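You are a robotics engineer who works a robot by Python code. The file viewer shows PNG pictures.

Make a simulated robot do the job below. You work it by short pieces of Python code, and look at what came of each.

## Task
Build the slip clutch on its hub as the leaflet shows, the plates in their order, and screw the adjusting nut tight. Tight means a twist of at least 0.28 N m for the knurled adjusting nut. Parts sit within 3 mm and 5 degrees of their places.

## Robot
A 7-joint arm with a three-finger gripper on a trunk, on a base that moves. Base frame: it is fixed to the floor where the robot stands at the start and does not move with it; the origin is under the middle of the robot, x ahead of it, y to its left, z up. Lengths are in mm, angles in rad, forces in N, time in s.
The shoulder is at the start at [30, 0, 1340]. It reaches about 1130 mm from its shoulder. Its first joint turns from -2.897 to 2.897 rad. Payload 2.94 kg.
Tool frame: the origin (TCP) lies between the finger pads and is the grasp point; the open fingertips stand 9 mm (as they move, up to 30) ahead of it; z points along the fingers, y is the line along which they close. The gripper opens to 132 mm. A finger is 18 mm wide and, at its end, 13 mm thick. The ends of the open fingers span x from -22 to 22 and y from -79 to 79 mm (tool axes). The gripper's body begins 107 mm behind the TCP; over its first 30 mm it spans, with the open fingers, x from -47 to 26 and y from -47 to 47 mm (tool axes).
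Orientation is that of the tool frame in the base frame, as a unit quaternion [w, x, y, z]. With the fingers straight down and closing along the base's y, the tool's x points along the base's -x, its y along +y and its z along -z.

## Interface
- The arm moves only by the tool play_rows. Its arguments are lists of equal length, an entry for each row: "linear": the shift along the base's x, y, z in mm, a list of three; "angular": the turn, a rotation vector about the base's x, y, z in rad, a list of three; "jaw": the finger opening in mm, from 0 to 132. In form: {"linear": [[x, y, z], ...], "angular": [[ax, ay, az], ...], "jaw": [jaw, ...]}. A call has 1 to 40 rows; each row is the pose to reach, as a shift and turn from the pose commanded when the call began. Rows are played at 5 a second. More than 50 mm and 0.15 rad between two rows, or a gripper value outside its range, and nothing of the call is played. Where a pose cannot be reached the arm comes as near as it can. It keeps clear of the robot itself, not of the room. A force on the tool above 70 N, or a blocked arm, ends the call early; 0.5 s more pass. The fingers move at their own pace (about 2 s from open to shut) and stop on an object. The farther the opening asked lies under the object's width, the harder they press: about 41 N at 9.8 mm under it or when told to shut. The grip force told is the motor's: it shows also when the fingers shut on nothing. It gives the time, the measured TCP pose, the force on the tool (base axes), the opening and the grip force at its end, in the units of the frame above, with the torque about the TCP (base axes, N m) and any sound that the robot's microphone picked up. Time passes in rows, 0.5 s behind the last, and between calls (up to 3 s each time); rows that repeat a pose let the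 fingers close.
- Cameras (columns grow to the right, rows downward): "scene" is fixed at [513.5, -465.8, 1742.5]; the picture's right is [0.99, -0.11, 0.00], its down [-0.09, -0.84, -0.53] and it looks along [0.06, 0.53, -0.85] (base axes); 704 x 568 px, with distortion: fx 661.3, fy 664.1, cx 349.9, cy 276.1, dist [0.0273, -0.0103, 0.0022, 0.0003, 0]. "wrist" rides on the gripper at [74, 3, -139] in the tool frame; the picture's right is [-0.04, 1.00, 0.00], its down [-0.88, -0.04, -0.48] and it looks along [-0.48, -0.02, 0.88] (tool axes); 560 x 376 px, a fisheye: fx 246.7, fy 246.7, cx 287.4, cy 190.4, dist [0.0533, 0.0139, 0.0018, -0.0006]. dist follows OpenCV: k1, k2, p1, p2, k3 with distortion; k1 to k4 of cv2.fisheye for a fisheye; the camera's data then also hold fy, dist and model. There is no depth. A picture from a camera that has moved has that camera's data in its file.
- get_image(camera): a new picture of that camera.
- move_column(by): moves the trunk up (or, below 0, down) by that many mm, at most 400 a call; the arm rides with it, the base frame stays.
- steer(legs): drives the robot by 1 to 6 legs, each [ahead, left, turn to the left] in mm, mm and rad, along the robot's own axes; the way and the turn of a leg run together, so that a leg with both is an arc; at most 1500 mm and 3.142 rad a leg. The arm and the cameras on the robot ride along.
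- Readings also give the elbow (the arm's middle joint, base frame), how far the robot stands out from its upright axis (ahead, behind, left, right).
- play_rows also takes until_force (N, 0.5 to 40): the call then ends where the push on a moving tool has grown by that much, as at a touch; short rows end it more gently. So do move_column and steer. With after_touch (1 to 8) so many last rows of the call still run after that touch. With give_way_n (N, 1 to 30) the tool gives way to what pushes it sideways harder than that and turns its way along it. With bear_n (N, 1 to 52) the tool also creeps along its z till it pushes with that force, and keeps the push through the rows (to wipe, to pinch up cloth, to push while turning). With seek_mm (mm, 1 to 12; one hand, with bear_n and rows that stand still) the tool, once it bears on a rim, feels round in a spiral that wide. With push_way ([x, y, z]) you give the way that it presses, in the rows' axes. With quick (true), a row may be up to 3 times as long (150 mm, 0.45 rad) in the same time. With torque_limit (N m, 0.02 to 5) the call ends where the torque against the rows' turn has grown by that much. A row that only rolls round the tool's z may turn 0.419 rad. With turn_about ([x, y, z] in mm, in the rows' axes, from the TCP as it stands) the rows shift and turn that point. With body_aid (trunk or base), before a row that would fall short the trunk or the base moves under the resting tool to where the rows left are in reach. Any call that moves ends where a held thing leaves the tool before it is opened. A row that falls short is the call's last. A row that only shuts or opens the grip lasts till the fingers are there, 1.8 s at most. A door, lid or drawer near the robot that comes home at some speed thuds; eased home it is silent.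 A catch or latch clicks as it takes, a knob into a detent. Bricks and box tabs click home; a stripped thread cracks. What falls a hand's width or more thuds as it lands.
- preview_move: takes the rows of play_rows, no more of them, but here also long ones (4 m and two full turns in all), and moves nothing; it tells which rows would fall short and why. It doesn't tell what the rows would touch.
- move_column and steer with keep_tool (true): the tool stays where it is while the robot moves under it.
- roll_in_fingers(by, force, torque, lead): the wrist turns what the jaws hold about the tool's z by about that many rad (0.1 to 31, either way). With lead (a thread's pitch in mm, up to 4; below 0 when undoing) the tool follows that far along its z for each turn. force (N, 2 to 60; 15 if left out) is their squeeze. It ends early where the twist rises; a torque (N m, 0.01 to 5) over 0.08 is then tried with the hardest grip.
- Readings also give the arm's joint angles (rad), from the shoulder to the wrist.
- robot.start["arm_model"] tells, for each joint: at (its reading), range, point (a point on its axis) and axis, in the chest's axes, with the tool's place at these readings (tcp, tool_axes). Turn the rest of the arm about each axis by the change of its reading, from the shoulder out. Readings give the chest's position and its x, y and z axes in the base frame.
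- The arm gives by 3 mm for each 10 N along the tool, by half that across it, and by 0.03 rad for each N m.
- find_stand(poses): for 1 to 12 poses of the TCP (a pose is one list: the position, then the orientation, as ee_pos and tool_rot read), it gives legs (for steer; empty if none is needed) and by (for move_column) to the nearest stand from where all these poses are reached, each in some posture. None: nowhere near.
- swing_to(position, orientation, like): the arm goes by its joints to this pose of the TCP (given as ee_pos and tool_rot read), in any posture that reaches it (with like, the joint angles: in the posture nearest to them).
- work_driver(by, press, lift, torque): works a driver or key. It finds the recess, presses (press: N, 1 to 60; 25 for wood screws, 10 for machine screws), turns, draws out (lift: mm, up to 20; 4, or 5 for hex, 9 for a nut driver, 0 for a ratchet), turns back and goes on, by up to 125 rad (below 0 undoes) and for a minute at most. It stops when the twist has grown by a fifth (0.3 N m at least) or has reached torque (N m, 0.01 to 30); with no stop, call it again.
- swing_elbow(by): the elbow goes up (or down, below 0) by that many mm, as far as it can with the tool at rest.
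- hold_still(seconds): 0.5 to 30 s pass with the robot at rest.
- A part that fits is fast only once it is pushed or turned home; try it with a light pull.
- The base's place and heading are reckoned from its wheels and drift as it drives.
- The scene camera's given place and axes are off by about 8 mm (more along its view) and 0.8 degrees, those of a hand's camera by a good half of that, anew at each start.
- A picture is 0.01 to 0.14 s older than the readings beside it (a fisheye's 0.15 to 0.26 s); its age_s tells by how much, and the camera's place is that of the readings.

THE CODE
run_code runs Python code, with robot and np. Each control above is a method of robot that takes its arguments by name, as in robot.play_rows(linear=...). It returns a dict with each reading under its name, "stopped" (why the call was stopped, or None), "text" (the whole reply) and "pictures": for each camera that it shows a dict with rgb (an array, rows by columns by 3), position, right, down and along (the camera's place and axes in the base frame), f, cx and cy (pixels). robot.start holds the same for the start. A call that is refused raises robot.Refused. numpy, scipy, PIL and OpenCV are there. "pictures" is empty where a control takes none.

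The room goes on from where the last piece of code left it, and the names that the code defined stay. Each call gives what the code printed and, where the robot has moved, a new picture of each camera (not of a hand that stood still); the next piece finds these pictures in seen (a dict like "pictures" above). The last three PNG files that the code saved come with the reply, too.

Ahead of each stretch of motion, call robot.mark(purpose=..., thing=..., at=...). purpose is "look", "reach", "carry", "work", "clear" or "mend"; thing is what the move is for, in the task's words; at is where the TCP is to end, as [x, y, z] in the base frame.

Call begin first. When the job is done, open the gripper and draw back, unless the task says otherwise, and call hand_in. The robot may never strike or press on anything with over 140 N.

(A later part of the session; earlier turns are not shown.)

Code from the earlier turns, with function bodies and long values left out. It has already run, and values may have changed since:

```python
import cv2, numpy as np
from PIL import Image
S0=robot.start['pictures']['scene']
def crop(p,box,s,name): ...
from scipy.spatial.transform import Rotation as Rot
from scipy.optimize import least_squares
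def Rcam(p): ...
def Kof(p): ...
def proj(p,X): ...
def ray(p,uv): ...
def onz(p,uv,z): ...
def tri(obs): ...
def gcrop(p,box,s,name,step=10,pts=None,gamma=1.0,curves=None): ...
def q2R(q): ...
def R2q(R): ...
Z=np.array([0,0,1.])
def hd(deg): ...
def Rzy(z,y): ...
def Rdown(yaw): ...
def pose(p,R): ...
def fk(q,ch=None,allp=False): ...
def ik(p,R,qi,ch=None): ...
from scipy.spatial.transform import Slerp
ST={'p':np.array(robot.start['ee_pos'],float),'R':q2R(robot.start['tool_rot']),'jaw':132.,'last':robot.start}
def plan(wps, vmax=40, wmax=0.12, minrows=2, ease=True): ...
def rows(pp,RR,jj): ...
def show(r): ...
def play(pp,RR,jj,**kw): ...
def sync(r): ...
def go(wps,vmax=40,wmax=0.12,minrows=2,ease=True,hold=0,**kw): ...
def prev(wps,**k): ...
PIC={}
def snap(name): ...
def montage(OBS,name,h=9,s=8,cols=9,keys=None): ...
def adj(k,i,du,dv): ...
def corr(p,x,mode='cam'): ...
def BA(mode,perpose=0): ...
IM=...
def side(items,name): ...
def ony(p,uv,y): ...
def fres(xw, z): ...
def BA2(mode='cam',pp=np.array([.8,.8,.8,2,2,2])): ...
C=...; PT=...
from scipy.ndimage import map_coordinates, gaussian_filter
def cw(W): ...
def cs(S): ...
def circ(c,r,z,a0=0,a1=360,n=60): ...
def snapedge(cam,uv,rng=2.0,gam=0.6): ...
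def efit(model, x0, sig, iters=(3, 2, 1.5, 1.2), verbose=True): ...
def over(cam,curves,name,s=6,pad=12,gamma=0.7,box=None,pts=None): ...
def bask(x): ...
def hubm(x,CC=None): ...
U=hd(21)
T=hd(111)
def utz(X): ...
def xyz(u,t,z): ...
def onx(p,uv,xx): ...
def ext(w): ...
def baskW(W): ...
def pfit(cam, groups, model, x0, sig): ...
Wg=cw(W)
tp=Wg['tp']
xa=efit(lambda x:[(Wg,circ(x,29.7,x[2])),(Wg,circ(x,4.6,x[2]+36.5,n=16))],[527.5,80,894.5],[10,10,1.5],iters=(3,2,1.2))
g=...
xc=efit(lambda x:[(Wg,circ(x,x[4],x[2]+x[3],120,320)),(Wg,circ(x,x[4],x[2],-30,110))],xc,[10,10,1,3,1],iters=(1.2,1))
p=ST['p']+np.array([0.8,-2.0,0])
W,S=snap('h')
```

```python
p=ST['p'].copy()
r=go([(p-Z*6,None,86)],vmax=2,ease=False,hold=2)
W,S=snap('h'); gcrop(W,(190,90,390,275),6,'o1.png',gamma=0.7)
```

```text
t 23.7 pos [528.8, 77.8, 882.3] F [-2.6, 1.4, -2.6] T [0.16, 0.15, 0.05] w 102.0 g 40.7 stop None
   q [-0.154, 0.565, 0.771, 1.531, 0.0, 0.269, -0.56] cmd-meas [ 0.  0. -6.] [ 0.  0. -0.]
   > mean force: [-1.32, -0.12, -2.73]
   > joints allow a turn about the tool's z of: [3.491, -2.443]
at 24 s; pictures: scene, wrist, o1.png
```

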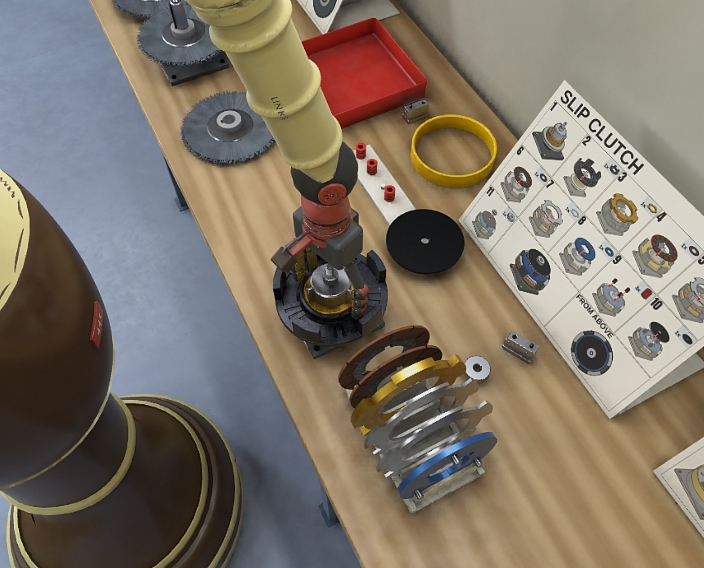

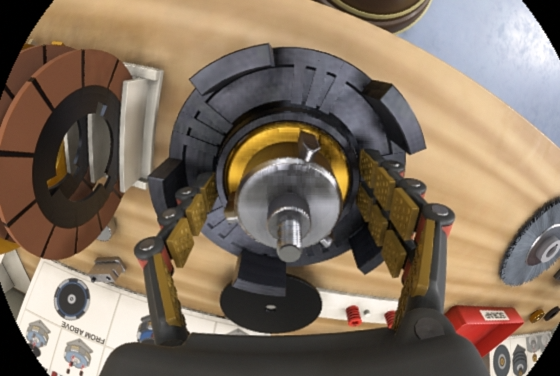

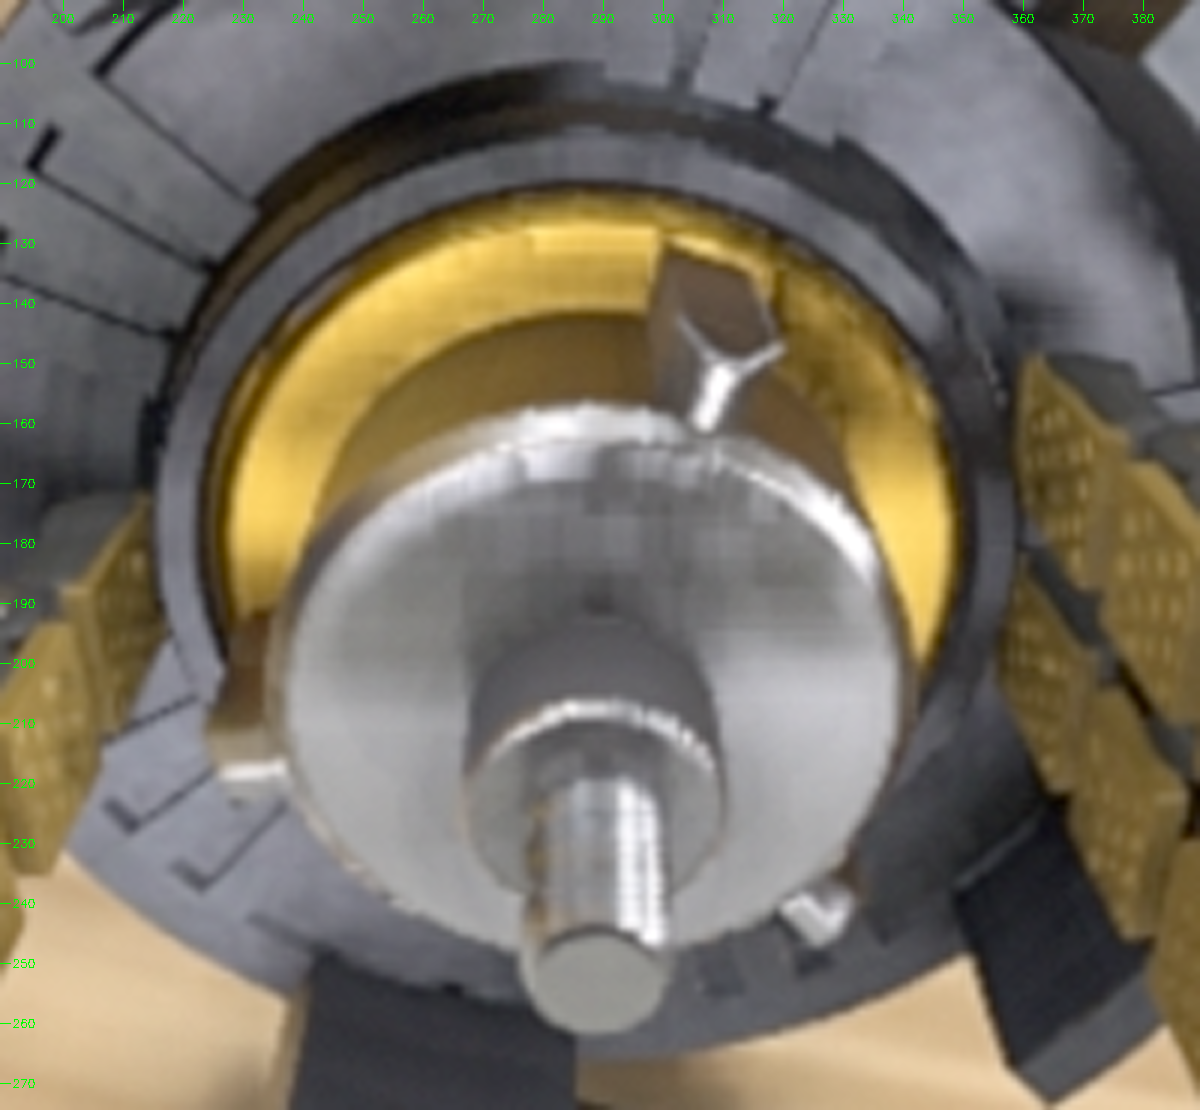

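```python
Wh=cw(W)
xa=efit(lambda x:[(Wh,circ(x,29.7,x[2],-60,130)),(Wh,circ(x,4.8,x[2]+36.5,n=16))],[529.5,79.5,897],[10,10,3],iters=(3,2,1.2))
def polar(cam,uv,z,c):
    P_=onz(cam,uv,z)[0]-np.r_[c[:2],0]; return round(float(np.hypot(*P_[:2])),1),round(float(np.degrees(np.arctan2(P_[1],P_[0]))%360),1)
for uv in [(188,78.5),(268,42.5),(392,84),(426,147.5),(147.5,176.5),(231.5,286),(285,295.5),(364.5,273.5)]: print(uv,polar(Wh,uv,xa[2]-12,xa))
for uv in [(309.5,151.5),(226.5,218),(326,245)]: print('key',polar(Wh,uv,xa[2]-1.5,xa))
def pv(poses,shift=np.zeros(3)):
    pp=[np.array(p)-shift for p,R in poses];RR=[R for p,R in poses]
    print(robot.preview_move(**rows(pp,RR,[50]*len(pp)))['text'])
def level(h,ydown=True,tilt=0):
    z=hd(h)*np.cos(np.radians(tilt))-Z*np.sin(np.radians(tilt)); return Rzy(z,-Z if ydown else Z)
def interp(a,b,n):
    sl=Slerp([0,1],Rot.from_matrix([a[1],b[1]])); return [(a[0]+(b[0]-a[0])*s,sl(s).as_matrix()) for s in np.arange(1,n+1)/n]
def trace(poses,q,shift=np.zeros(3)):
    out=[]
    for p,R in poses:
        q,e=ik(p-shift,R,q); out.append(np.r_[q,e])
    return np.array(out)
for nm,Rg,yd in (('A',Rdown(21),True),('B',Rdown(-159),False)):
  for sh in (np.zeros(3),-50*U+100*T,-150*U):
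    a=(ST['p']+Z*120,ST['R']); g=(xyz(17,-218,965),Rg); up=(xyz(17,-218,1100),Rg); h=(xyz(-82,0,980),level(22,yd)); s=(xyz(-82,0,875),level(22,yd,5)); rt=(xyz(-135,0,880),level(22,yd,5))
    path=[a]+interp(a,g,6)+[up]+interp(up,h,12)+[s,rt]
    print(nm,sh.round()); pv(path,sh); print(trace(path,np.array(r['joint angles']),sh)[[6,10,13,16,19,21]].round(2))
```

```text
fit [531.   79.6 897. ] sd [0.3 0.2 0.3] med 0.3474724609452951
(188, 78.5) (91.8, 254.4)
(268, 42.5) (91.1, 225.1)
(392, 84) (91.1, 180.7)
(426, 147.5) (91.7, 152.1)
(147.5, 176.5) (92.3, 297.9)
(231.5, 286) (93.3, 9.0)
(285, 295.5) (91.9, 37.1)
(364.5, 273.5) (90.7, 80.7)
key (37.0, 201.4)
key (37.9, 318.3)
key (36.7, 80.5)
A [0. 0. 0.]
would fall short: row 13, 14, 15, 16, 17, 18, 19, 20, 21, 22 (row 13: joint 3 at its end (1 is at the shoulder); short by 15.0 mm and 0.122 rad; the last pose is in reach with the trunk moved by -350.0 mm; with body_aid the robot looks for a place from which the rows are in reach)
[[ 0.2   0.61  0.61  1.38  0.    0.55 -0.56  0.  ]
 [ 0.11 -0.07  1.08  1.59 -0.47  0.13 -0.33  0.  ]
 [ 0.06 -0.41  1.58  1.64  0.05 -0.51 -1.12  0.  ]
 [ 0.1  -0.06  1.66  1.63 -0.22 -1.32 -1.33  0.  ]
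 [ 0.28  0.47  1.66  1.33 -0.69 -1.82 -1.77  0.  ]
 [ 0.51  0.79  1.66  1.11 -0.9  -1.74 -1.89  0.  ]]
A [-83.  75.   0.]
every row is in reach
[[ 0.28  0.83  0.47  1.1   0.    0.74 -0.65  0.  ]
 [ 0.23  0.31  0.68  1.57 -0.07  0.15 -0.84  0.  ]
 [ 0.23  0.19  0.96  1.75 -0.19 -0.61 -1.04  0.  ]
 [ 0.32  0.31  1.25  1.64 -0.43 -1.28 -1.33  0.  ]
 [ 0.46  0.59  1.41  1.3  -0.85 -1.68 -1.69  0.  ]
 [ 0.61  0.85  1.41  1.14 -0.99 -1.62 -1.78  0.  ]]
A [-140.  -54.   -0.]
would fall short: row 15, 16, 17, 18, 19, 20, 21, 22 (row 15: joint 3, 5 at its end (1 is at the shoulder); short by 5.0 mm and 0.052 rad; another posture of the arm reaches the last pose; with body_aid the robot looks for a place from which the rows are in reach)
[[ 0.09  0.92  0.41  0.99  0.    0.82 -0.45  0.  ]
 [-0.01  0.36  0.73  1.39 -0.42  0.27 -0.28  0.  ]
 [-0.08 -0.18  1.66  1.08 -2.67  0.28  1.7   0.01]
 [-0.23  0.03  1.66  1.22 -2.86  1.    1.72 41.96]
 [-0.38  1.33  0.16  2.11 -2.86  2.01  1.69 88.84]
 [-0.38  1.39  0.45  1.84 -2.86  2.01  1.69 88.53]]
B [0. 0. 0.]
would fall short: row 6, 7, 8, 9, 10, 11, 13, 19, 20, 21, 22 (row 6: joint 7 at its end (1 is at the shoulder); short by 13.0 mm and 0.175 rad; the last pose is in reach with the trunk moved by 100.0 mm; with body_aid the robot looks for a place from which the rows are in reach)
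[[ 0.12  0.97 -0.18  2.01 -0.62  0.25 -3.   63.3 ]
 [ 0.11  0.11  0.79  1.78 -1.11  0.07 -2.83  0.01]
 [-0.01 -0.5   1.66  1.59 -2.86  0.45 -1.29 16.81]
 [-0.24 -0.06  1.66  1.64 -2.86  1.33 -1.33 56.23]
 [-0.4   0.59  1.55  1.45 -2.86  2.01 -1.45 87.26]
 [-0.42  0.87  1.64  1.17 -2.86  2.01 -1.45 85.86]]
B [-83.  75.   0.]
would fall short: row 6, 7, 8, 9, 10, 11, 12 (row 6: joint 7 at its end (1 is at the shoulder); short by 20.0 mm and 0.244 rad; another posture of the arm reaches the last pose; with body_aid the robot looks for a place from which the rows are in reach)
[[  0.19   1.06  -0.18   1.79  -0.67   0.32  -3.    94.49]
 [  0.23   0.77  -0.18   2.1   -1.05   0.02  -3.     6.14]
 [  0.25  -0.32   1.66   1.15  -1.36  -0.15  -3.    49.  ]
 [  0.27  -0.4    1.66   1.21  -1.66  -0.32  -3.   178.81]
 [  0.12  -0.59   1.66   1.36  -1.91  -0.26  -3.   306.32]
 [  0.18  -0.2    1.66   1.13  -2.01  -0.29  -3.   329.87]]
B [-140.  -54.   -0.]
would fall short: row 6, 7, 8, 9, 10, 11, 12 (row 6: joint 7 at its end (1 is at the shoulder); short by 5.0 mm and 0.07 rad; another posture of the arm reaches the last pose; with body_aid the robot looks for a place from which the rows are in reach)
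[[-0.01  1.13 -0.18  1.6  -0.46  0.5  -3.   86.88]
 [-0.01  0.83 -0.18  1.96 -0.83  0.16 -3.    4.93]
 [-0.08 -0.18  1.66  1.08 -2.67  0.28 -1.44  0.01]
 [-0.23  0.03  1.66  1.22 -2.86  1.   -1.42 42.02]
 [-0.38  1.33  0.16  2.11 -2.86  2.01 -1.45 88.91]
 [-0.38  1.39  0.45  1.84 -2.86  2.01 -1.45 88.59]]
at 24 s; pictures: scene, wrist
```

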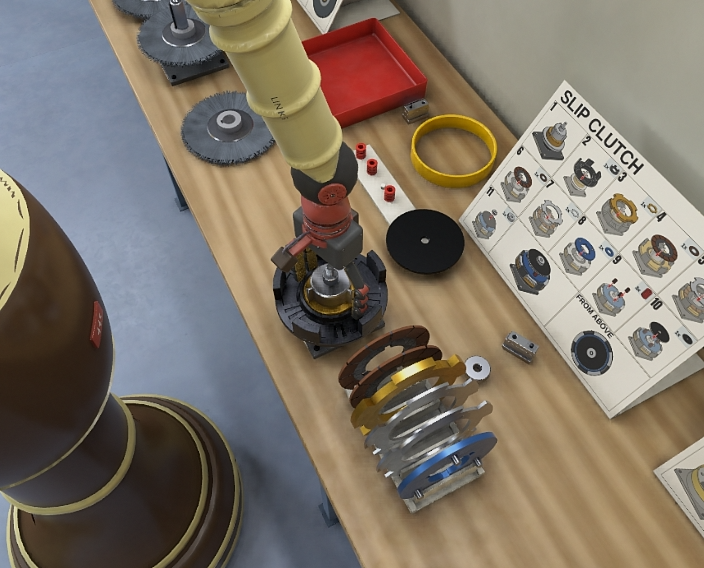

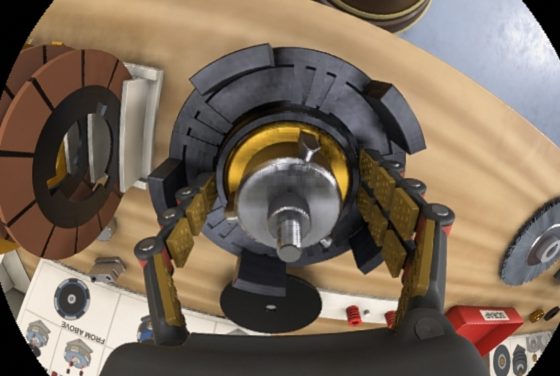

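```python
robot.mark(purpose='clear',thing='clutch basket',at=[528,70,1030])
p=ST['p'].copy()
r=play([p,p+Z*2],[ST['R']]*2,[111,111])
r=go([(p+Z*60,None,111),((528,70,1030),Rdown(33),100)],vmax=35)
W,S=snap('i')
robot.mark(purpose='reach',thing='brass backing plate',at=[float(v) for v in xyz(17,-218,965)])
r=robot.steer(legs=[[-105,70,0]],keep_tool=True); show(r); print(r['robot x, y, heading'],r['chest position']); ST['last']=r
W,S=snap('j')
```

```text
t 26.0 pos [527.8, 78.4, 877.9] F [-0.3, 0.0, 1.5] T [-0.01, -0.01, 0.02] w 110.8 g 0.5 stop None
   q [-0.155, 0.572, 0.773, 1.525, 0.003, 0.265, -0.564] cmd-meas [ 1.  -0.6  0.4] [ 0.  0. -0.]
   > joints allow a turn about the tool's z of: [3.491, -2.443]
t 28.5 pos [528.6, 72.5, 1029.9] F [-1.1, -0.3, 0.2] T [0.03, -0.04, 0.0] w 103.5 g 1.7 stop None
   q [-0.14, 0.281, 0.682, 1.698, 0.002, 0.478, -0.436] cmd-meas [-0.6 -2.5  0.1] [-0.08 -0.14  0.12]
   > joints allow a turn about the tool's z of: [3.316, -2.443]
t 31.7 pos [531.2, 72.0, 1028.6] F [0.8, -0.1, -0.3] T [-0.02, -0.01, 0.0] w 99.5 g 0.2 stop None
   q [0.0, 0.478, 0.585, 1.445, -0.005, 0.627, -0.571] cmd-meas [-3.2 -2.   1.4] [ 0.22  0.07 -0.1 ]
[-98.5, 67.4, 0.001] [-94.1, 70.5, 1338.1]
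at 32 s; pictures: scene, wrist
```

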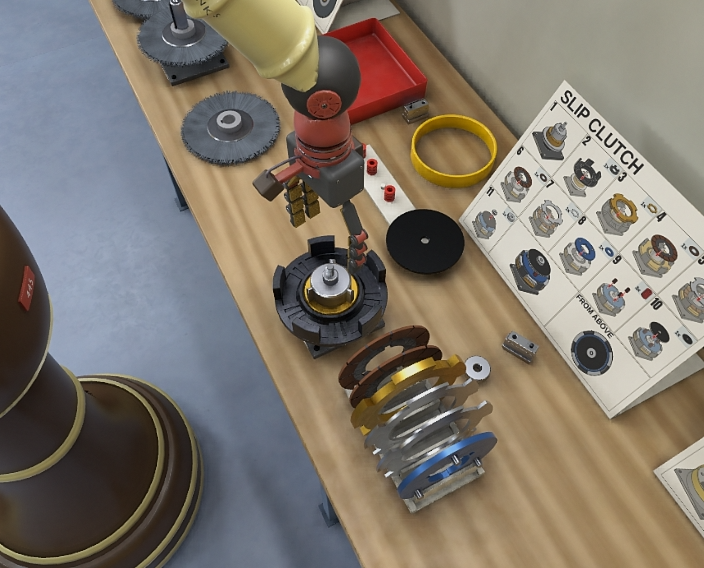

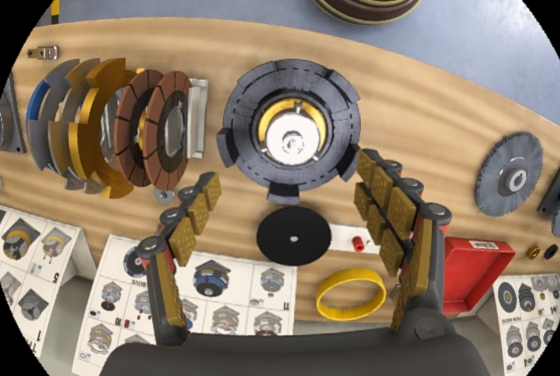

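```python
CH=np.array(r['chest position']); CA=np.array(r['chest axes']); sync(r); ST['jaw']=100.
print(S['position'],S0['position'])
for k in 'ij':
    Wk=cw(PIC[k][0]); 
    xa=efit(lambda x:[(Wk,circ(x,29.7,x[2],-60,130)),(Wk,circ(x,44,x[2]-32,140,280)),(Wk,circ(x,89.5,x[2]-12,227,252,10)),(Wk,circ(x,89.5,x[2]-12,154,179,10)),(Wk,circ(x,89.5,x[2]-12,299,324,10)),(Wk,circ(x,89.5,x[2]-12,11,35,10))],[530,80,895],[10,10,3],iters=(4,3,2,1.2))
    print(k,[ (n,onz(Wk,uv,PT[n][2])[0].round(1),PT[n].round(1)) for n,uv in []])
over(Wk,[circ(xa,29.7,xa[2]),circ(xa,44,xa[2]-32),circ(xa,89.5,xa[2]-12)],'o1.png')
def frame(x):
    # x: u,t,z, yaw(deg), lean(deg), spin(deg) -> origin, (ex,ey,n) with ex up, n toward -t
    n=-hd(111+x[3])*np.cos(np.radians(x[4]))+Z*np.sin(np.radians(x[4])); e1=Z-n*(n@Z); e1/=np.linalg.norm(e1); e2=np.cross(n,e1)
    a=np.radians(x[5]); return xyz(*x[:3]),np.c_[e1*np.cos(a)+e2*np.sin(a),-e1*np.sin(a)+e2*np.cos(a),n]
def arc(F,r,h,a0=0,a1=360,n=40): return F[0]+circ([0,0],r,h,a0,a1,n)@F[1].T
def seg(F,r0,a0,r1,a1,h0,h1=None,n=8):
    h1=h0 if h1 is None else h1
    A=np.r_[r0*hd(a0)[:2],h0];B=np.r_[r1*hd(a1)[:2],h1]; return F[0]+np.linspace(A,B,n)@F[1].T
def tabbed(F,h,Rt=89.5,Rr=76,Ri=52,ha=20.5):
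    o=[arc(F,Ri,h,n=70)]
    for k in range(5):
        a=72*k; o+=[arc(F,Rt,h,a-ha,a+ha,14),arc(F,Rr,h,a+ha,a+72-ha,9),seg(F,Rr,a-ha,Rt,a-ha,h,n=4),seg(F,Rr,a+ha,Rt,a+ha,h,n=4)]
    return o
F=frame([17,-218.2,888,0,0,0]); print(F[1])
over(C['s'],tabbed(F,6)+tabbed(F,-6)[1:2],'o2.png',s=9); over(C['b'],tabbed(F,-6),'o3.png',s=9)
```

```text
[ 513.5 -465.8 1742.5] [ 513.5 -465.8 1742.5]
fit [531.3  78.8 889.9] sd [0.1 0.1 0.5] med 0.162879810776735
i []
fit [531.   76.5 898.5] sd [0.2 0.1 0.4] med 0.33911272555830074
j []
[[ 0.    -0.934  0.358]
 [ 0.    -0.358 -0.934]
 [ 1.     0.     0.   ]]
at 32 s; pictures: o1.png, o2.png, o3.png
```

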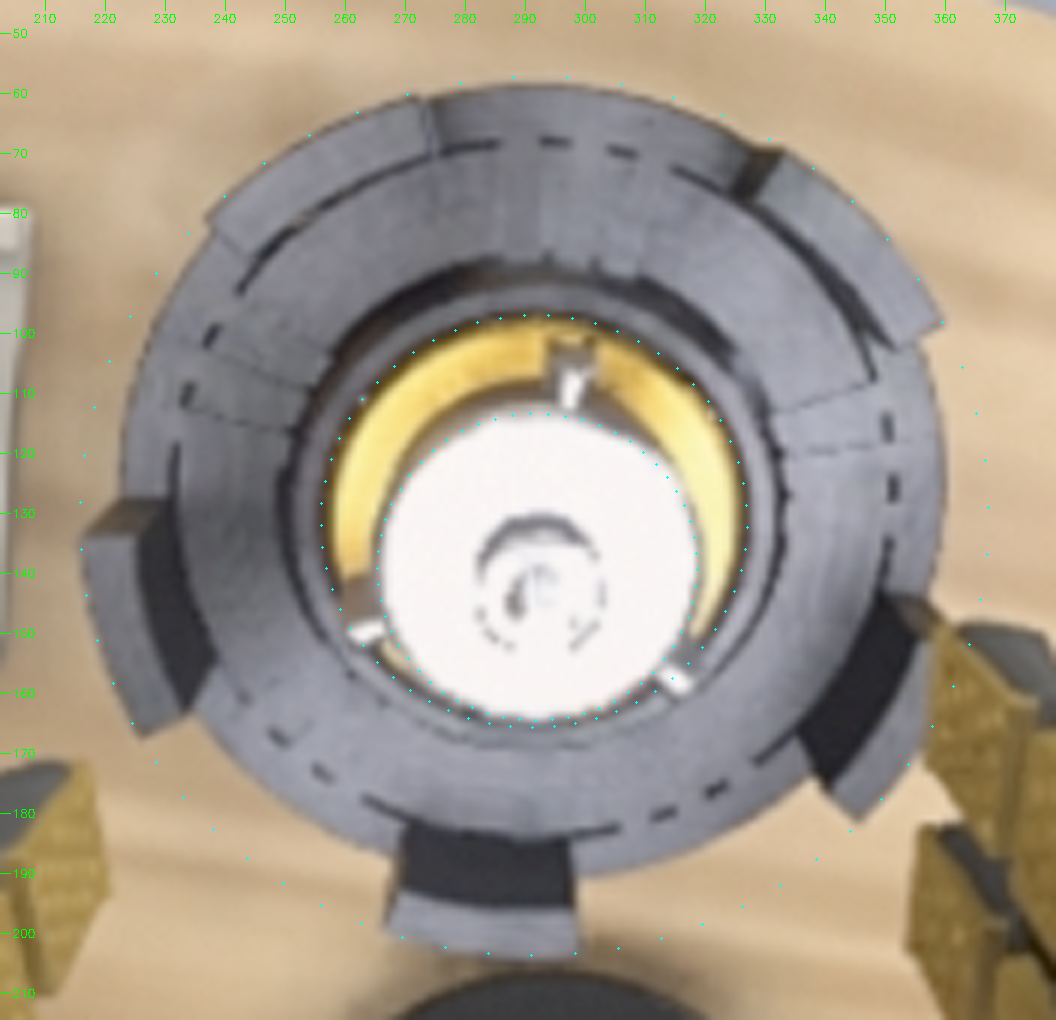

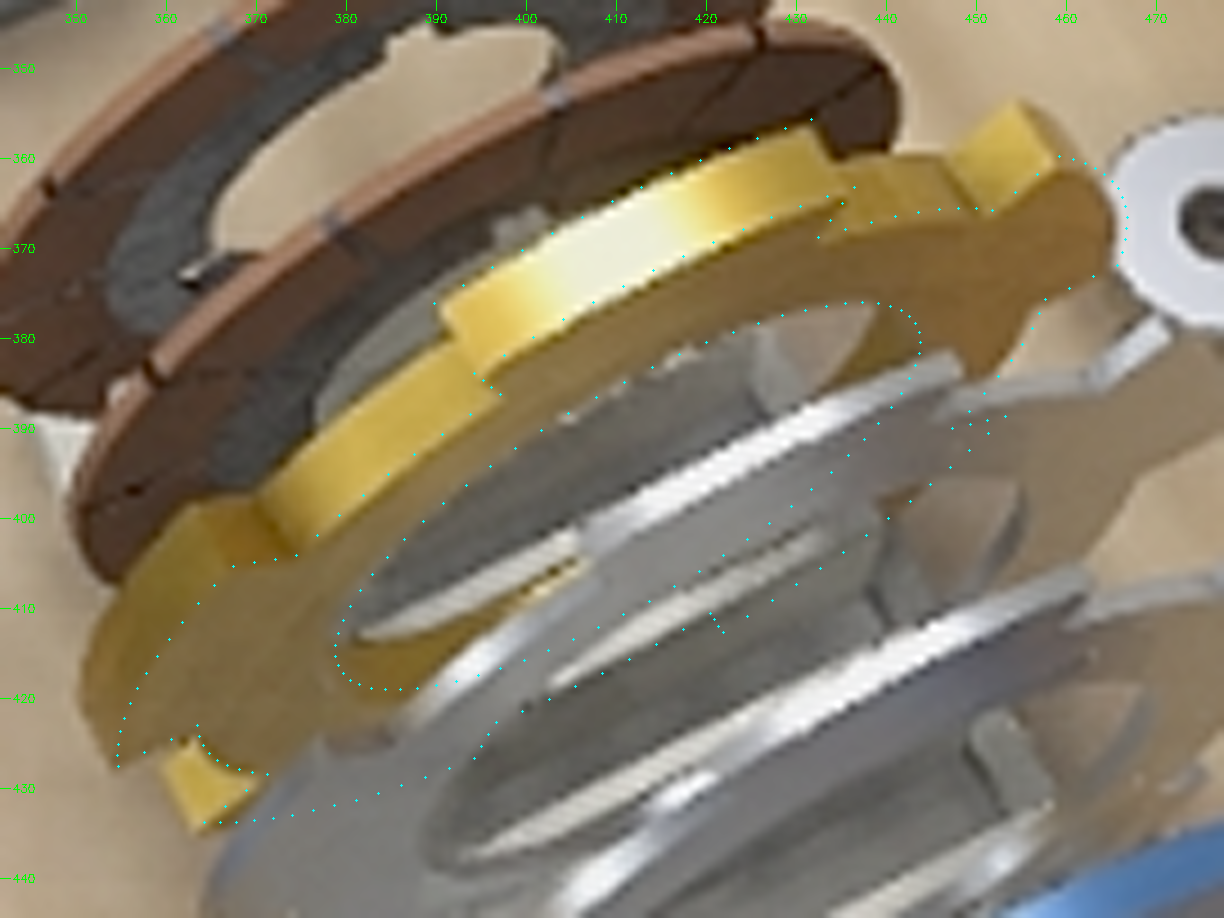

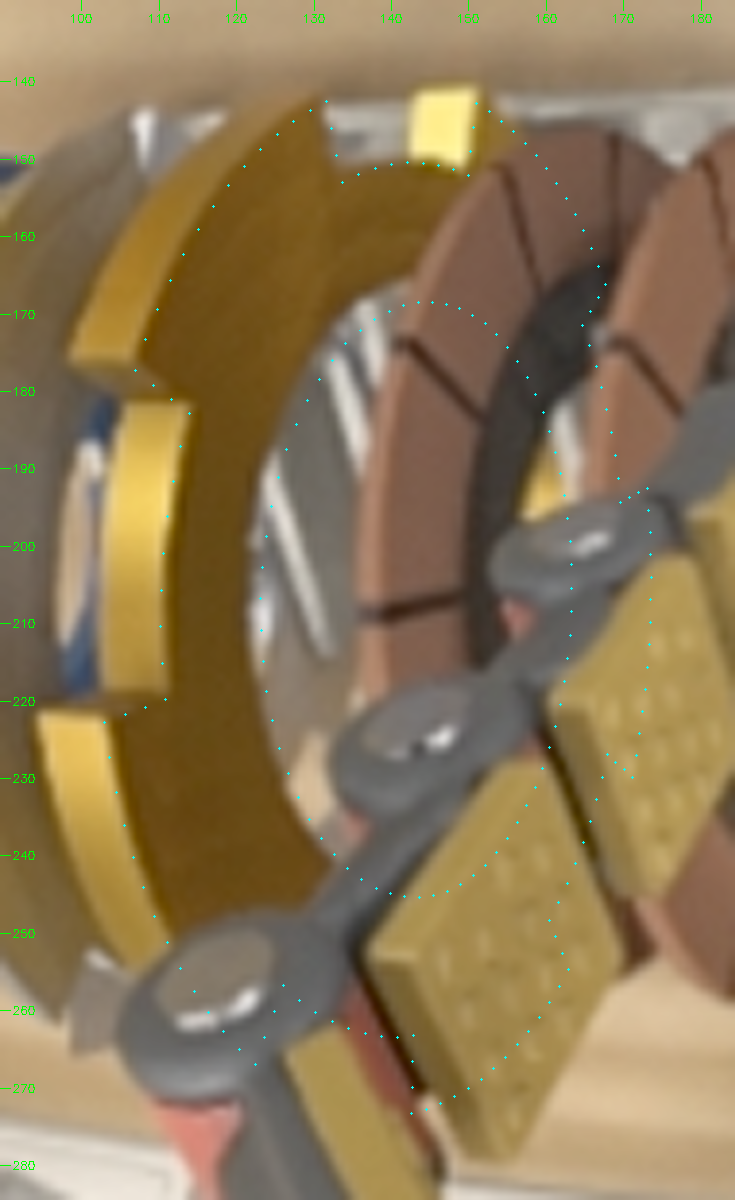

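```python
def poly(segs,step=2.5):
    # segs: list of 2D polylines -> resampled points + tangents
    P=[];Tn=[]
    for s in segs:
        s=np.array(s,float)[:,:2]; d=np.r_[0,np.cumsum(np.linalg.norm(np.diff(s,axis=0),axis=1))]; n=max(2,int(d[-1]/step)); x=(np.arange(n)+.5)/n*d[-1]
        f=lambda x:np.c_[np.interp(x,d,s[:,0]),np.interp(x,d,s[:,1])]
        P.append(f(x)); t=f(x+.2)-f(x-.2); Tn.append(t/np.linalg.norm(t,axis=1)[:,None])
    return np.vstack(P),np.vstack(Tn)
def A2(r,a0=0,a1=360): return circ([0,0],r,0,a0,a1,90)[:,:2]
def shape(kind,g):
    if kind=='tab':
        Rt,Rr,Ri,ha,h=g; s=[A2(Ri)]
        for k in range(5):
            a=72*k; s+=[A2(Rt,a-ha,a+ha),A2(Rr,a+ha,a+72-ha),[Rr*hd(a-ha),Rt*hd(a-ha)],[Rr*hd(a+ha),Rt*hd(a+ha)]]
        def ins(x,y):
            r=np.hypot(x,y);a=(np.degrees(np.arctan2(y,x))+36)%72-36; return (r>Ri)&((r<Rr)|((r<Rt)&(abs(a)<ha)))
    elif kind=='key':
        Ro,Ri,Rn,w,h=g; s=[A2(Ro)]; b=np.degrees(np.arcsin(w/Ri))
        for k in range(3):
            a=120*k; e=hd(a);f=hd(a+90); r0=np.sqrt(Ri**2-w**2); s+=[A2(Ri,a+b,a+120-b),[r0*e+w*f,Rn*e+w*f],[r0*e-w*f,Rn*e-w*f],[Rn*e-w*f,Rn*e+w*f]]
        def ins(x,y):
            r=np.hypot(x,y);a=np.radians((np.degrees(np.arctan2(y,x))+60)%120-60); return (r<Ro)&(r>Ri)&~((abs(r*np.sin(a))<w)&(r*np.cos(a)<Rn))
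    elif kind=='ring':
        Ro,Ri,h=g; s=[A2(Ro)]+([A2(Ri)] if Ri>0 else [])
        def ins(x,y): r=np.hypot(x,y); return (r<Ro)&(r>=Ri)
    elif kind=='lugs':
        Ro,Ri,ha,h=g; s=[]
        for k in range(5):
            a=72*k+36; s+=[A2(Ro,a-ha,a+ha),A2(Ri,a-ha,a+ha),[Ri*hd(a-ha),Ro*hd(a-ha)],[Ri*hd(a+ha),Ro*hd(a+ha)]]
        def ins(x,y):
            r=np.hypot(x,y);a=(np.degrees(np.arctan2(y,x)))%72-36; return (r>Ri)&(r<Ro)&(abs(a)<ha)
    return s,ins,h
def solid(kind,g,F,m=0.0):
    s,ins,h=shape(kind,g)
    def f(X):
        L=(X-F[0])@F[1]; o=abs(L[...,2])<h/2+m; out=np.zeros(o.shape,bool); out[o]=ins(L[o][:,0],L[o][:,1]); return out
    return f
def hand(tp,tR,w,m=1.5):
    e=ext(w)
    def f(X):
        L=(X-tp)@tR; x,y,z=L[...,0],L[...,1],L[...,2]; ay=abs(y)
        wx=np.where(y>0,24,11)+m
        d=(z<e+m)&(z>e-90)&(ay>w/2-m)&(ay<w/2+np.where(z>e-20,12,19)+m)&(abs(x)<wx)
        pr=(z<=e-80)&(z>-125)&(ay>min(w/2,16)-m)&(ay<max(w/2,16)+20)&(abs(x)<wx)&(abs(ay-np.interp(z,[-125,e-85],[26,w/2+9]))<14)
        b=(z<-104)&(z>-400)&(x>-52)&(x<np.where(z<-150,48,30))&(ay<52)
        return d|pr|b
    return f
def edges(kind,g,F,n=None,faces=(1,-1)):
    s,ins,h=shape(kind,g)
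    P=[];Tn=[]
    for i,q in enumerate(s):
        q=np.array(q,float)[:,:2]; d=np.r_[0,np.cumsum(np.linalg.norm(np.diff(q,axis=0),axis=1))]; k=n[i] if n else max(2,int(d[-1]/2.5)); x=(np.arange(k)+.5)/k*d[-1]
        f=lambda x:np.c_[np.interp(x,d,q[:,0]),np.interp(x,d,q[:,1])]; P.append(f(x)); t=f(x+.2)-f(x-.2); Tn.append(t/np.linalg.norm(t,axis=1)[:,None])
    cnt=[len(p) for p in P]; P=np.vstack(P);Tn=np.vstack(Tn)
    X=np.vstack([np.c_[P,np.full(len(P),sg*h/2)] for sg in faces]); TT=np.vstack([np.c_[Tn,np.zeros(len(P))]]*len(faces))
    return F[0]+X@F[1].T,TT@F[1].T,cnt
def visible(cam,X,occ,L=330):
    d=cam['position']-X; n=np.linalg.norm(d,axis=1); d=d/n[:,None]; s=np.r_[np.arange(0.7,20,0.7),np.arange(20,L,1.5)]
    Q=X[:,None]+d[:,None]*np.minimum(s[None,:],n[:,None]-25)[...,None]; v=np.ones(len(X),bool)
    for o in occ: v&=~o(Q).any(1)
    uv=proj(cam,X); h,w=cam['rgb'].shape[:2]
    return v&(uv[:,0]>4)&(uv[:,0]<w-4)&(uv[:,1]>4)&(uv[:,1]<h-4)
def snap2(cam,uv,t,rng):
    if '_g' not in cam: 
        from scipy.ndimage import spline_filter
        cam['_g']=[spline_filter((cam['rgb'][:,:,c]/255.)**0.7,3) for c in range(3)]
    nrm=np.c_[-t[:,1],t[:,0]]; s=np.arange(-rng-.75,rng+.76,0.25); G=0
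    for c in range(3):
        v=0
        for o in (-1,0,1):
            pts=uv[:,None,:]+nrm[:,None,:]*s[None,:,None]+t[:,None,:]*o*0.7
            v=v+map_coordinates(cam['_g'][c],[pts[...,1],pts[...,0]],order=3,mode='nearest',prefilter=False)/3
        G=G+(v[:,4:]-v[:,:-4])**2
    G=np.sqrt(G); ss=s[2:-2]; k=np.argmax(G*np.exp(-(ss/(1.6*rng))**2),1); kk=np.clip(k,1,len(ss)-2); i=np.arange(len(uv))
    a,b,c=G[i,kk-1],G[i,kk],G[i,kk+1]; d=np.clip(0.5*(a-c)/(a-2*b+c-1e-9),-1,1); ok=(k>0)&(k<len(ss)-1)&(abs(d)<1)
    return uv+nrm*(ss[kk]+0.25*d)[:,None],nrm,np.where(ok,np.clip((b-0.02)/0.1,0,1),0)
def mfit(model,x0,sig,views,iters=(3,2,1.5,1.2),keep=None,quiet=False):
    # model(x)-> list of (kind,g,F[,faces]); views: list of (cam,[occluders])
    x0=np.array(x0,float);x=x0.copy();sig=np.array(sig,float)
    cn=[edges(*m[:3])[2] for m in model(x)]
    def E(x):
        o=[edges(*m[:3],n=c,faces=m[3] if len(m)>3 else (1,-1)) for m,c in zip(model(x),cn)]; return np.vstack([a[0] for a in o]),np.vstack([a[1] for a in o])
    for rng in iters:
        X,TT=E(x); D=[]; self_=[solid(*m[:3],m=-0.05) for m in model(x)]
        for cam,occ in views:
            v=visible(cam,X,self_+occ)
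            if keep is not None: v&=keep(X)
            if v.sum()==0: continue
            uv=proj(cam,X[v]); t=proj(cam,X[v]+TT[v]*.5)-uv; t/=np.linalg.norm(t,axis=1)[:,None]+1e-9
            D.append((cam,v)+snap2(cam,uv,t,rng))
        def f(x):
            X,_=E(x); return np.r_[np.concatenate([((proj(c,X[v])-e)*n).sum(1)*w/0.4 for c,v,e,n,w in D]),(x-x0)/sig]
        r=least_squares(f,x,loss='cauchy',max_nfev=25); x=r.x
    ww=np.concatenate([d[4] for d in D])
    if not quiet: print('mfit',x.round(1),'sd',np.sqrt(np.diag(np.linalg.pinv(r.jac.T@r.jac))).round(1),'med px',round(np.median(np.abs(r.fun[:len(ww)][ww>.5]))*0.4,2),'n',int((ww>.5).sum()))
    X,_=E(x); mfit.vis=[(d[0],X[d[1]]) for d in D]
    return x
def showfit(name,s=7,pad=10,gamma=0.7):
    ims=[]
    for cam,X in mfit.vis:
        over(cam,[X],'/tmp/_t.png',s=s,pad=pad,gamma=gamma); ims.append(np.array(Image.open('/tmp/_t.png')))
    h=max(i.shape[0] for i in ims); ims=[np.pad(i,((0,h-i.shape[0]),(0,4),(0,0))) for i in ims]
    Image.fromarray(np.hstack(ims)).save(name)
def hv(W,w): return hand(W['tp'],W['tR'],w)
G={'fr1':('key',[75,32.5,41,5.5,5]),'fr2':('key',[75,32.5,41,5.5,5]),'brass':('tab',[89,76,53,20.5,12]),'st1':('tab',[89,76,53,20.5,4]),'st2':('tab',[89,76,53,20.5,4]),'blue':('key',[75,32.5,41,5.5,9])}
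RP={'fr1':[17,-148,875,0,0,0],'fr2':[17,-183,875,0,0,0],'brass':[16,-218.2,888,0,0,0],'st1':[16,-253,888,0,0,0],'st2':[16,-288,888,0,0,0],'blue':[16,-323,876,0,0,60]}
def others(k,present=None): return [solid(*G[j],frame(RP[j]),m=.3) for j in (present or RP) if j!=k]
for it in range(2):
  for k in ['blue','st2','st1','brass','fr2','fr1']:
    o=others(k); V=[(C['s'],o),(C['a'],o+[hv(IM['a'],132)]),(C['b'],o+[hv(IM['b'],125)])]
    print(k,end=' '); xx=mfit(lambda x:[(G[k][0],x[6:],frame(x[:6]))],np.r_[RP[k],G[k][1]],[4,4,4,1,2,5,1.5,1.5,1.5,1,1],V,iters=(2,1.5,1.2),keep=lambda X:X[:,2]>850)
    RP[k]=xx[:6];G[k]=(G[k][0],xx[6:])
    if it==1 and k in('brass','blue','fr1'): showfit(k+'.png',s=5)
```

```text
blue mfit [  14.8 -324.4  876.1    0.1    0.1   61.    74.9   32.4   40.9    5.9    8.1] sd [0.1 0.1 0.2 0.1 0.1 1.  0.1 0.2 0.4 0.6 0.1] med px 0.15 n 569
st2 mfit [  15.7 -289.   886.9    0.1    0.    -0.5   89.5   75.3   53.9   20.1    4.3] sd [0.1 0.1 0.1 0.  0.1 0.1 0.1 0.1 0.2 0.1 0.1] med px 0.14 n 643
st1 mfit [  15.7 -253.9  887.1    0.1    0.1   -0.5   89.5   75.    53.8   20.2    4.2] sd [0.1 0.1 0.1 0.  0.1 0.2 0.1 0.1 0.1 0.1 0.1] med px 0.18 n 630
brass mfit [  15.6 -218.5  887.     0.2    0.1   -0.7   89.3   75.    54.3   20.    12.4] sd [0.1 0.1 0.1 0.  0.1 0.1 0.1 0.1 0.1 0.1 0.1] med px 0.17 n 679
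fr2 mfit [  15.2 -183.1  875.5    0.3    0.    -4.    75.2   33.    41.     5.1    4. ] sd [0.1 0.1 0.2 0.1 0.1 0.8 0.1 0.3 0.6 0.5 0.1] med px 0.2 n 501
fr1 mfit [  15.1 -148.   875.8    0.2    0.1   -2.9   75.3   32.9   41.1    5.2    3.7] sd [0.1 0.1 0.2 0.1 0.1 0.7 0.1 0.1 0.2 0.4 0.1] med px 0.2 n 630
blue mfit [  14.9 -324.4  876.1    0.1    0.1   60.9   74.9   32.6   40.8    5.9    8.1] sd [0.1 0.1 0.2 0.1 0.1 1.  0.1 0.2 0.4 0.6 0.1] med px 0.15 n 571
st2 mfit [  15.7 -289.   887.     0.1    0.    -0.5   89.5   75.3   53.9   20.1    4.3] sd [0.1 0.1 0.1 0.  0.1 0.1 0.1 0.1 0.2 0.1 0.1] med px 0.13 n 651
st1 mfit [  15.7 -253.9  887.2    0.1    0.1   -0.4   89.5   75.    53.8   20.1    4.2] sd [0.1 0.1 0.1 0.  0.1 0.2 0.1 0.1 0.1 0.1 0.1] med px 0.18 n 648
brass mfit [  15.6 -218.5  887.     0.2    0.1   -0.7   89.3   75.    54.4   20.    12.4] sd [0.1 0.1 0.1 0.  0.1 0.1 0.1 0.1 0.1 0.1 0.1] med px 0.17 n 678
fr2 mfit [  15.2 -183.1  875.4    0.3    0.1   -4.6   75.3   33.    41.3    4.8    3.9] sd [0.1 0.1 0.2 0.1 0.1 0.6 0.1 0.2 0.5 0.4 0.1] med px 0.2 n 512
fr1 mfit [  15.1 -148.   875.8    0.2    0.1   -4.1   75.2   32.9   41.     4.5    3.7] sd [0.1 0.1 0.2 0.1 0.1 0.6 0.1 0.1 0.2 0.4 0.1] med px 0.2 n 644
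at 32 s; pictures: brass.png, _t.png, fr1.png
```

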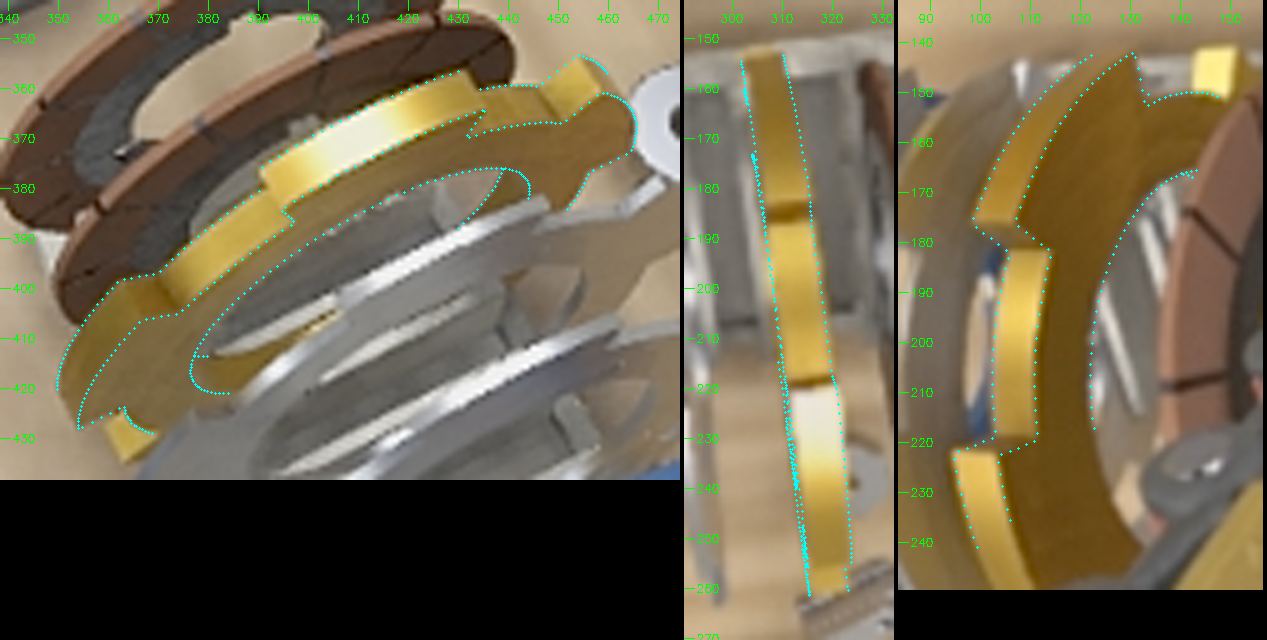

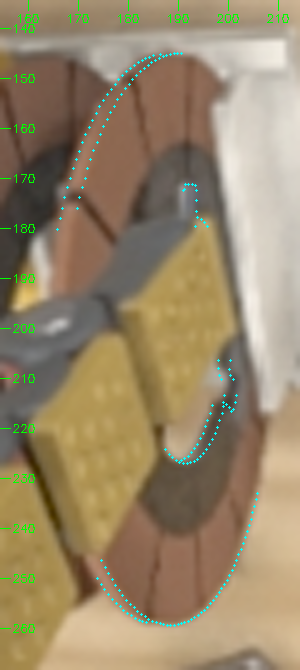

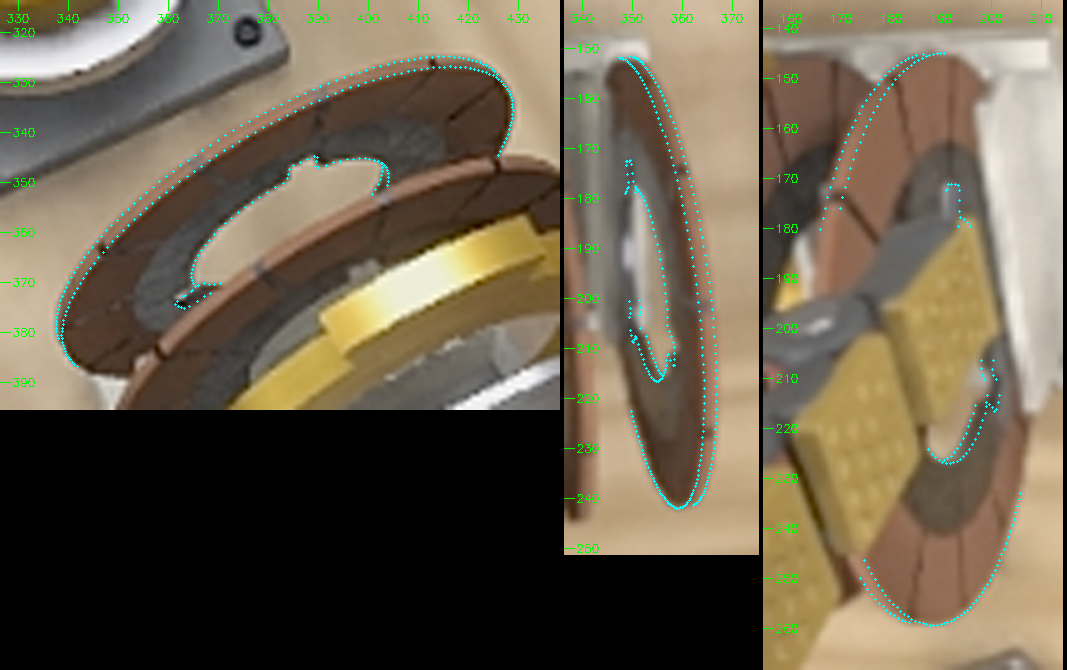

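```python
robot.mark(purpose='reach',thing='brass backing plate',at=[float(v) for v in xyz(16,-218.5,969)])
r=go([(xyz(14,-130,1045),Rdown(24),45),(xyz(17,-220,1022),Rdown(21.2),21)],vmax=35,hold=2)
W,S=snap('k'); Wk=cw(W)
def rackfit(Wk,w,present,x0=(0,0,0,0),iters=(5,3,2,1.2)):
    def m(x):
        o=[]
        for k in present:
            y=np.array(RP[k],float).copy(); y[:3]+=x[:3]; y[3]+=x[3]; o.append((G[k][0],G[k][1],frame(y)))
        return o
    return mfit(m,x0,[5,5,5,.5],[(Wk,[hv(Wk,w)])],iters=iters,keep=lambda X:X[:,2]>860)
d=rackfit(Wk,21,list(RP),(1,-2,0,0)); showfit('o1.png',s=5); print(utz(Wk['tp']))
```

```text
t 35.5 pos [622.3, -118.8, 1023.5] F [0.7, 0.3, 0.4] T [-0.04, -0.03, 0.05] w 20.4 g 0.2 stop None
   q [0.271, 0.764, 0.435, 1.108, 0.003, 0.833, -0.642] cmd-meas [ 0.3 -0.5 -1.5] [-0.07 -0.25 -0.  ]
   > mean force: [0.03, 0.09, 0.1]
   > joints allow a turn about the tool's z of: [3.491, -2.269]
mfit [3.3 0.7 1.5 0. ] sd [0.  0.  0.1 0. ] med px 0.16 n 877
[  16.886 -219.426 1023.5  ]
at 35 s; pictures: scene, wrist, _t.png, o1.png
```

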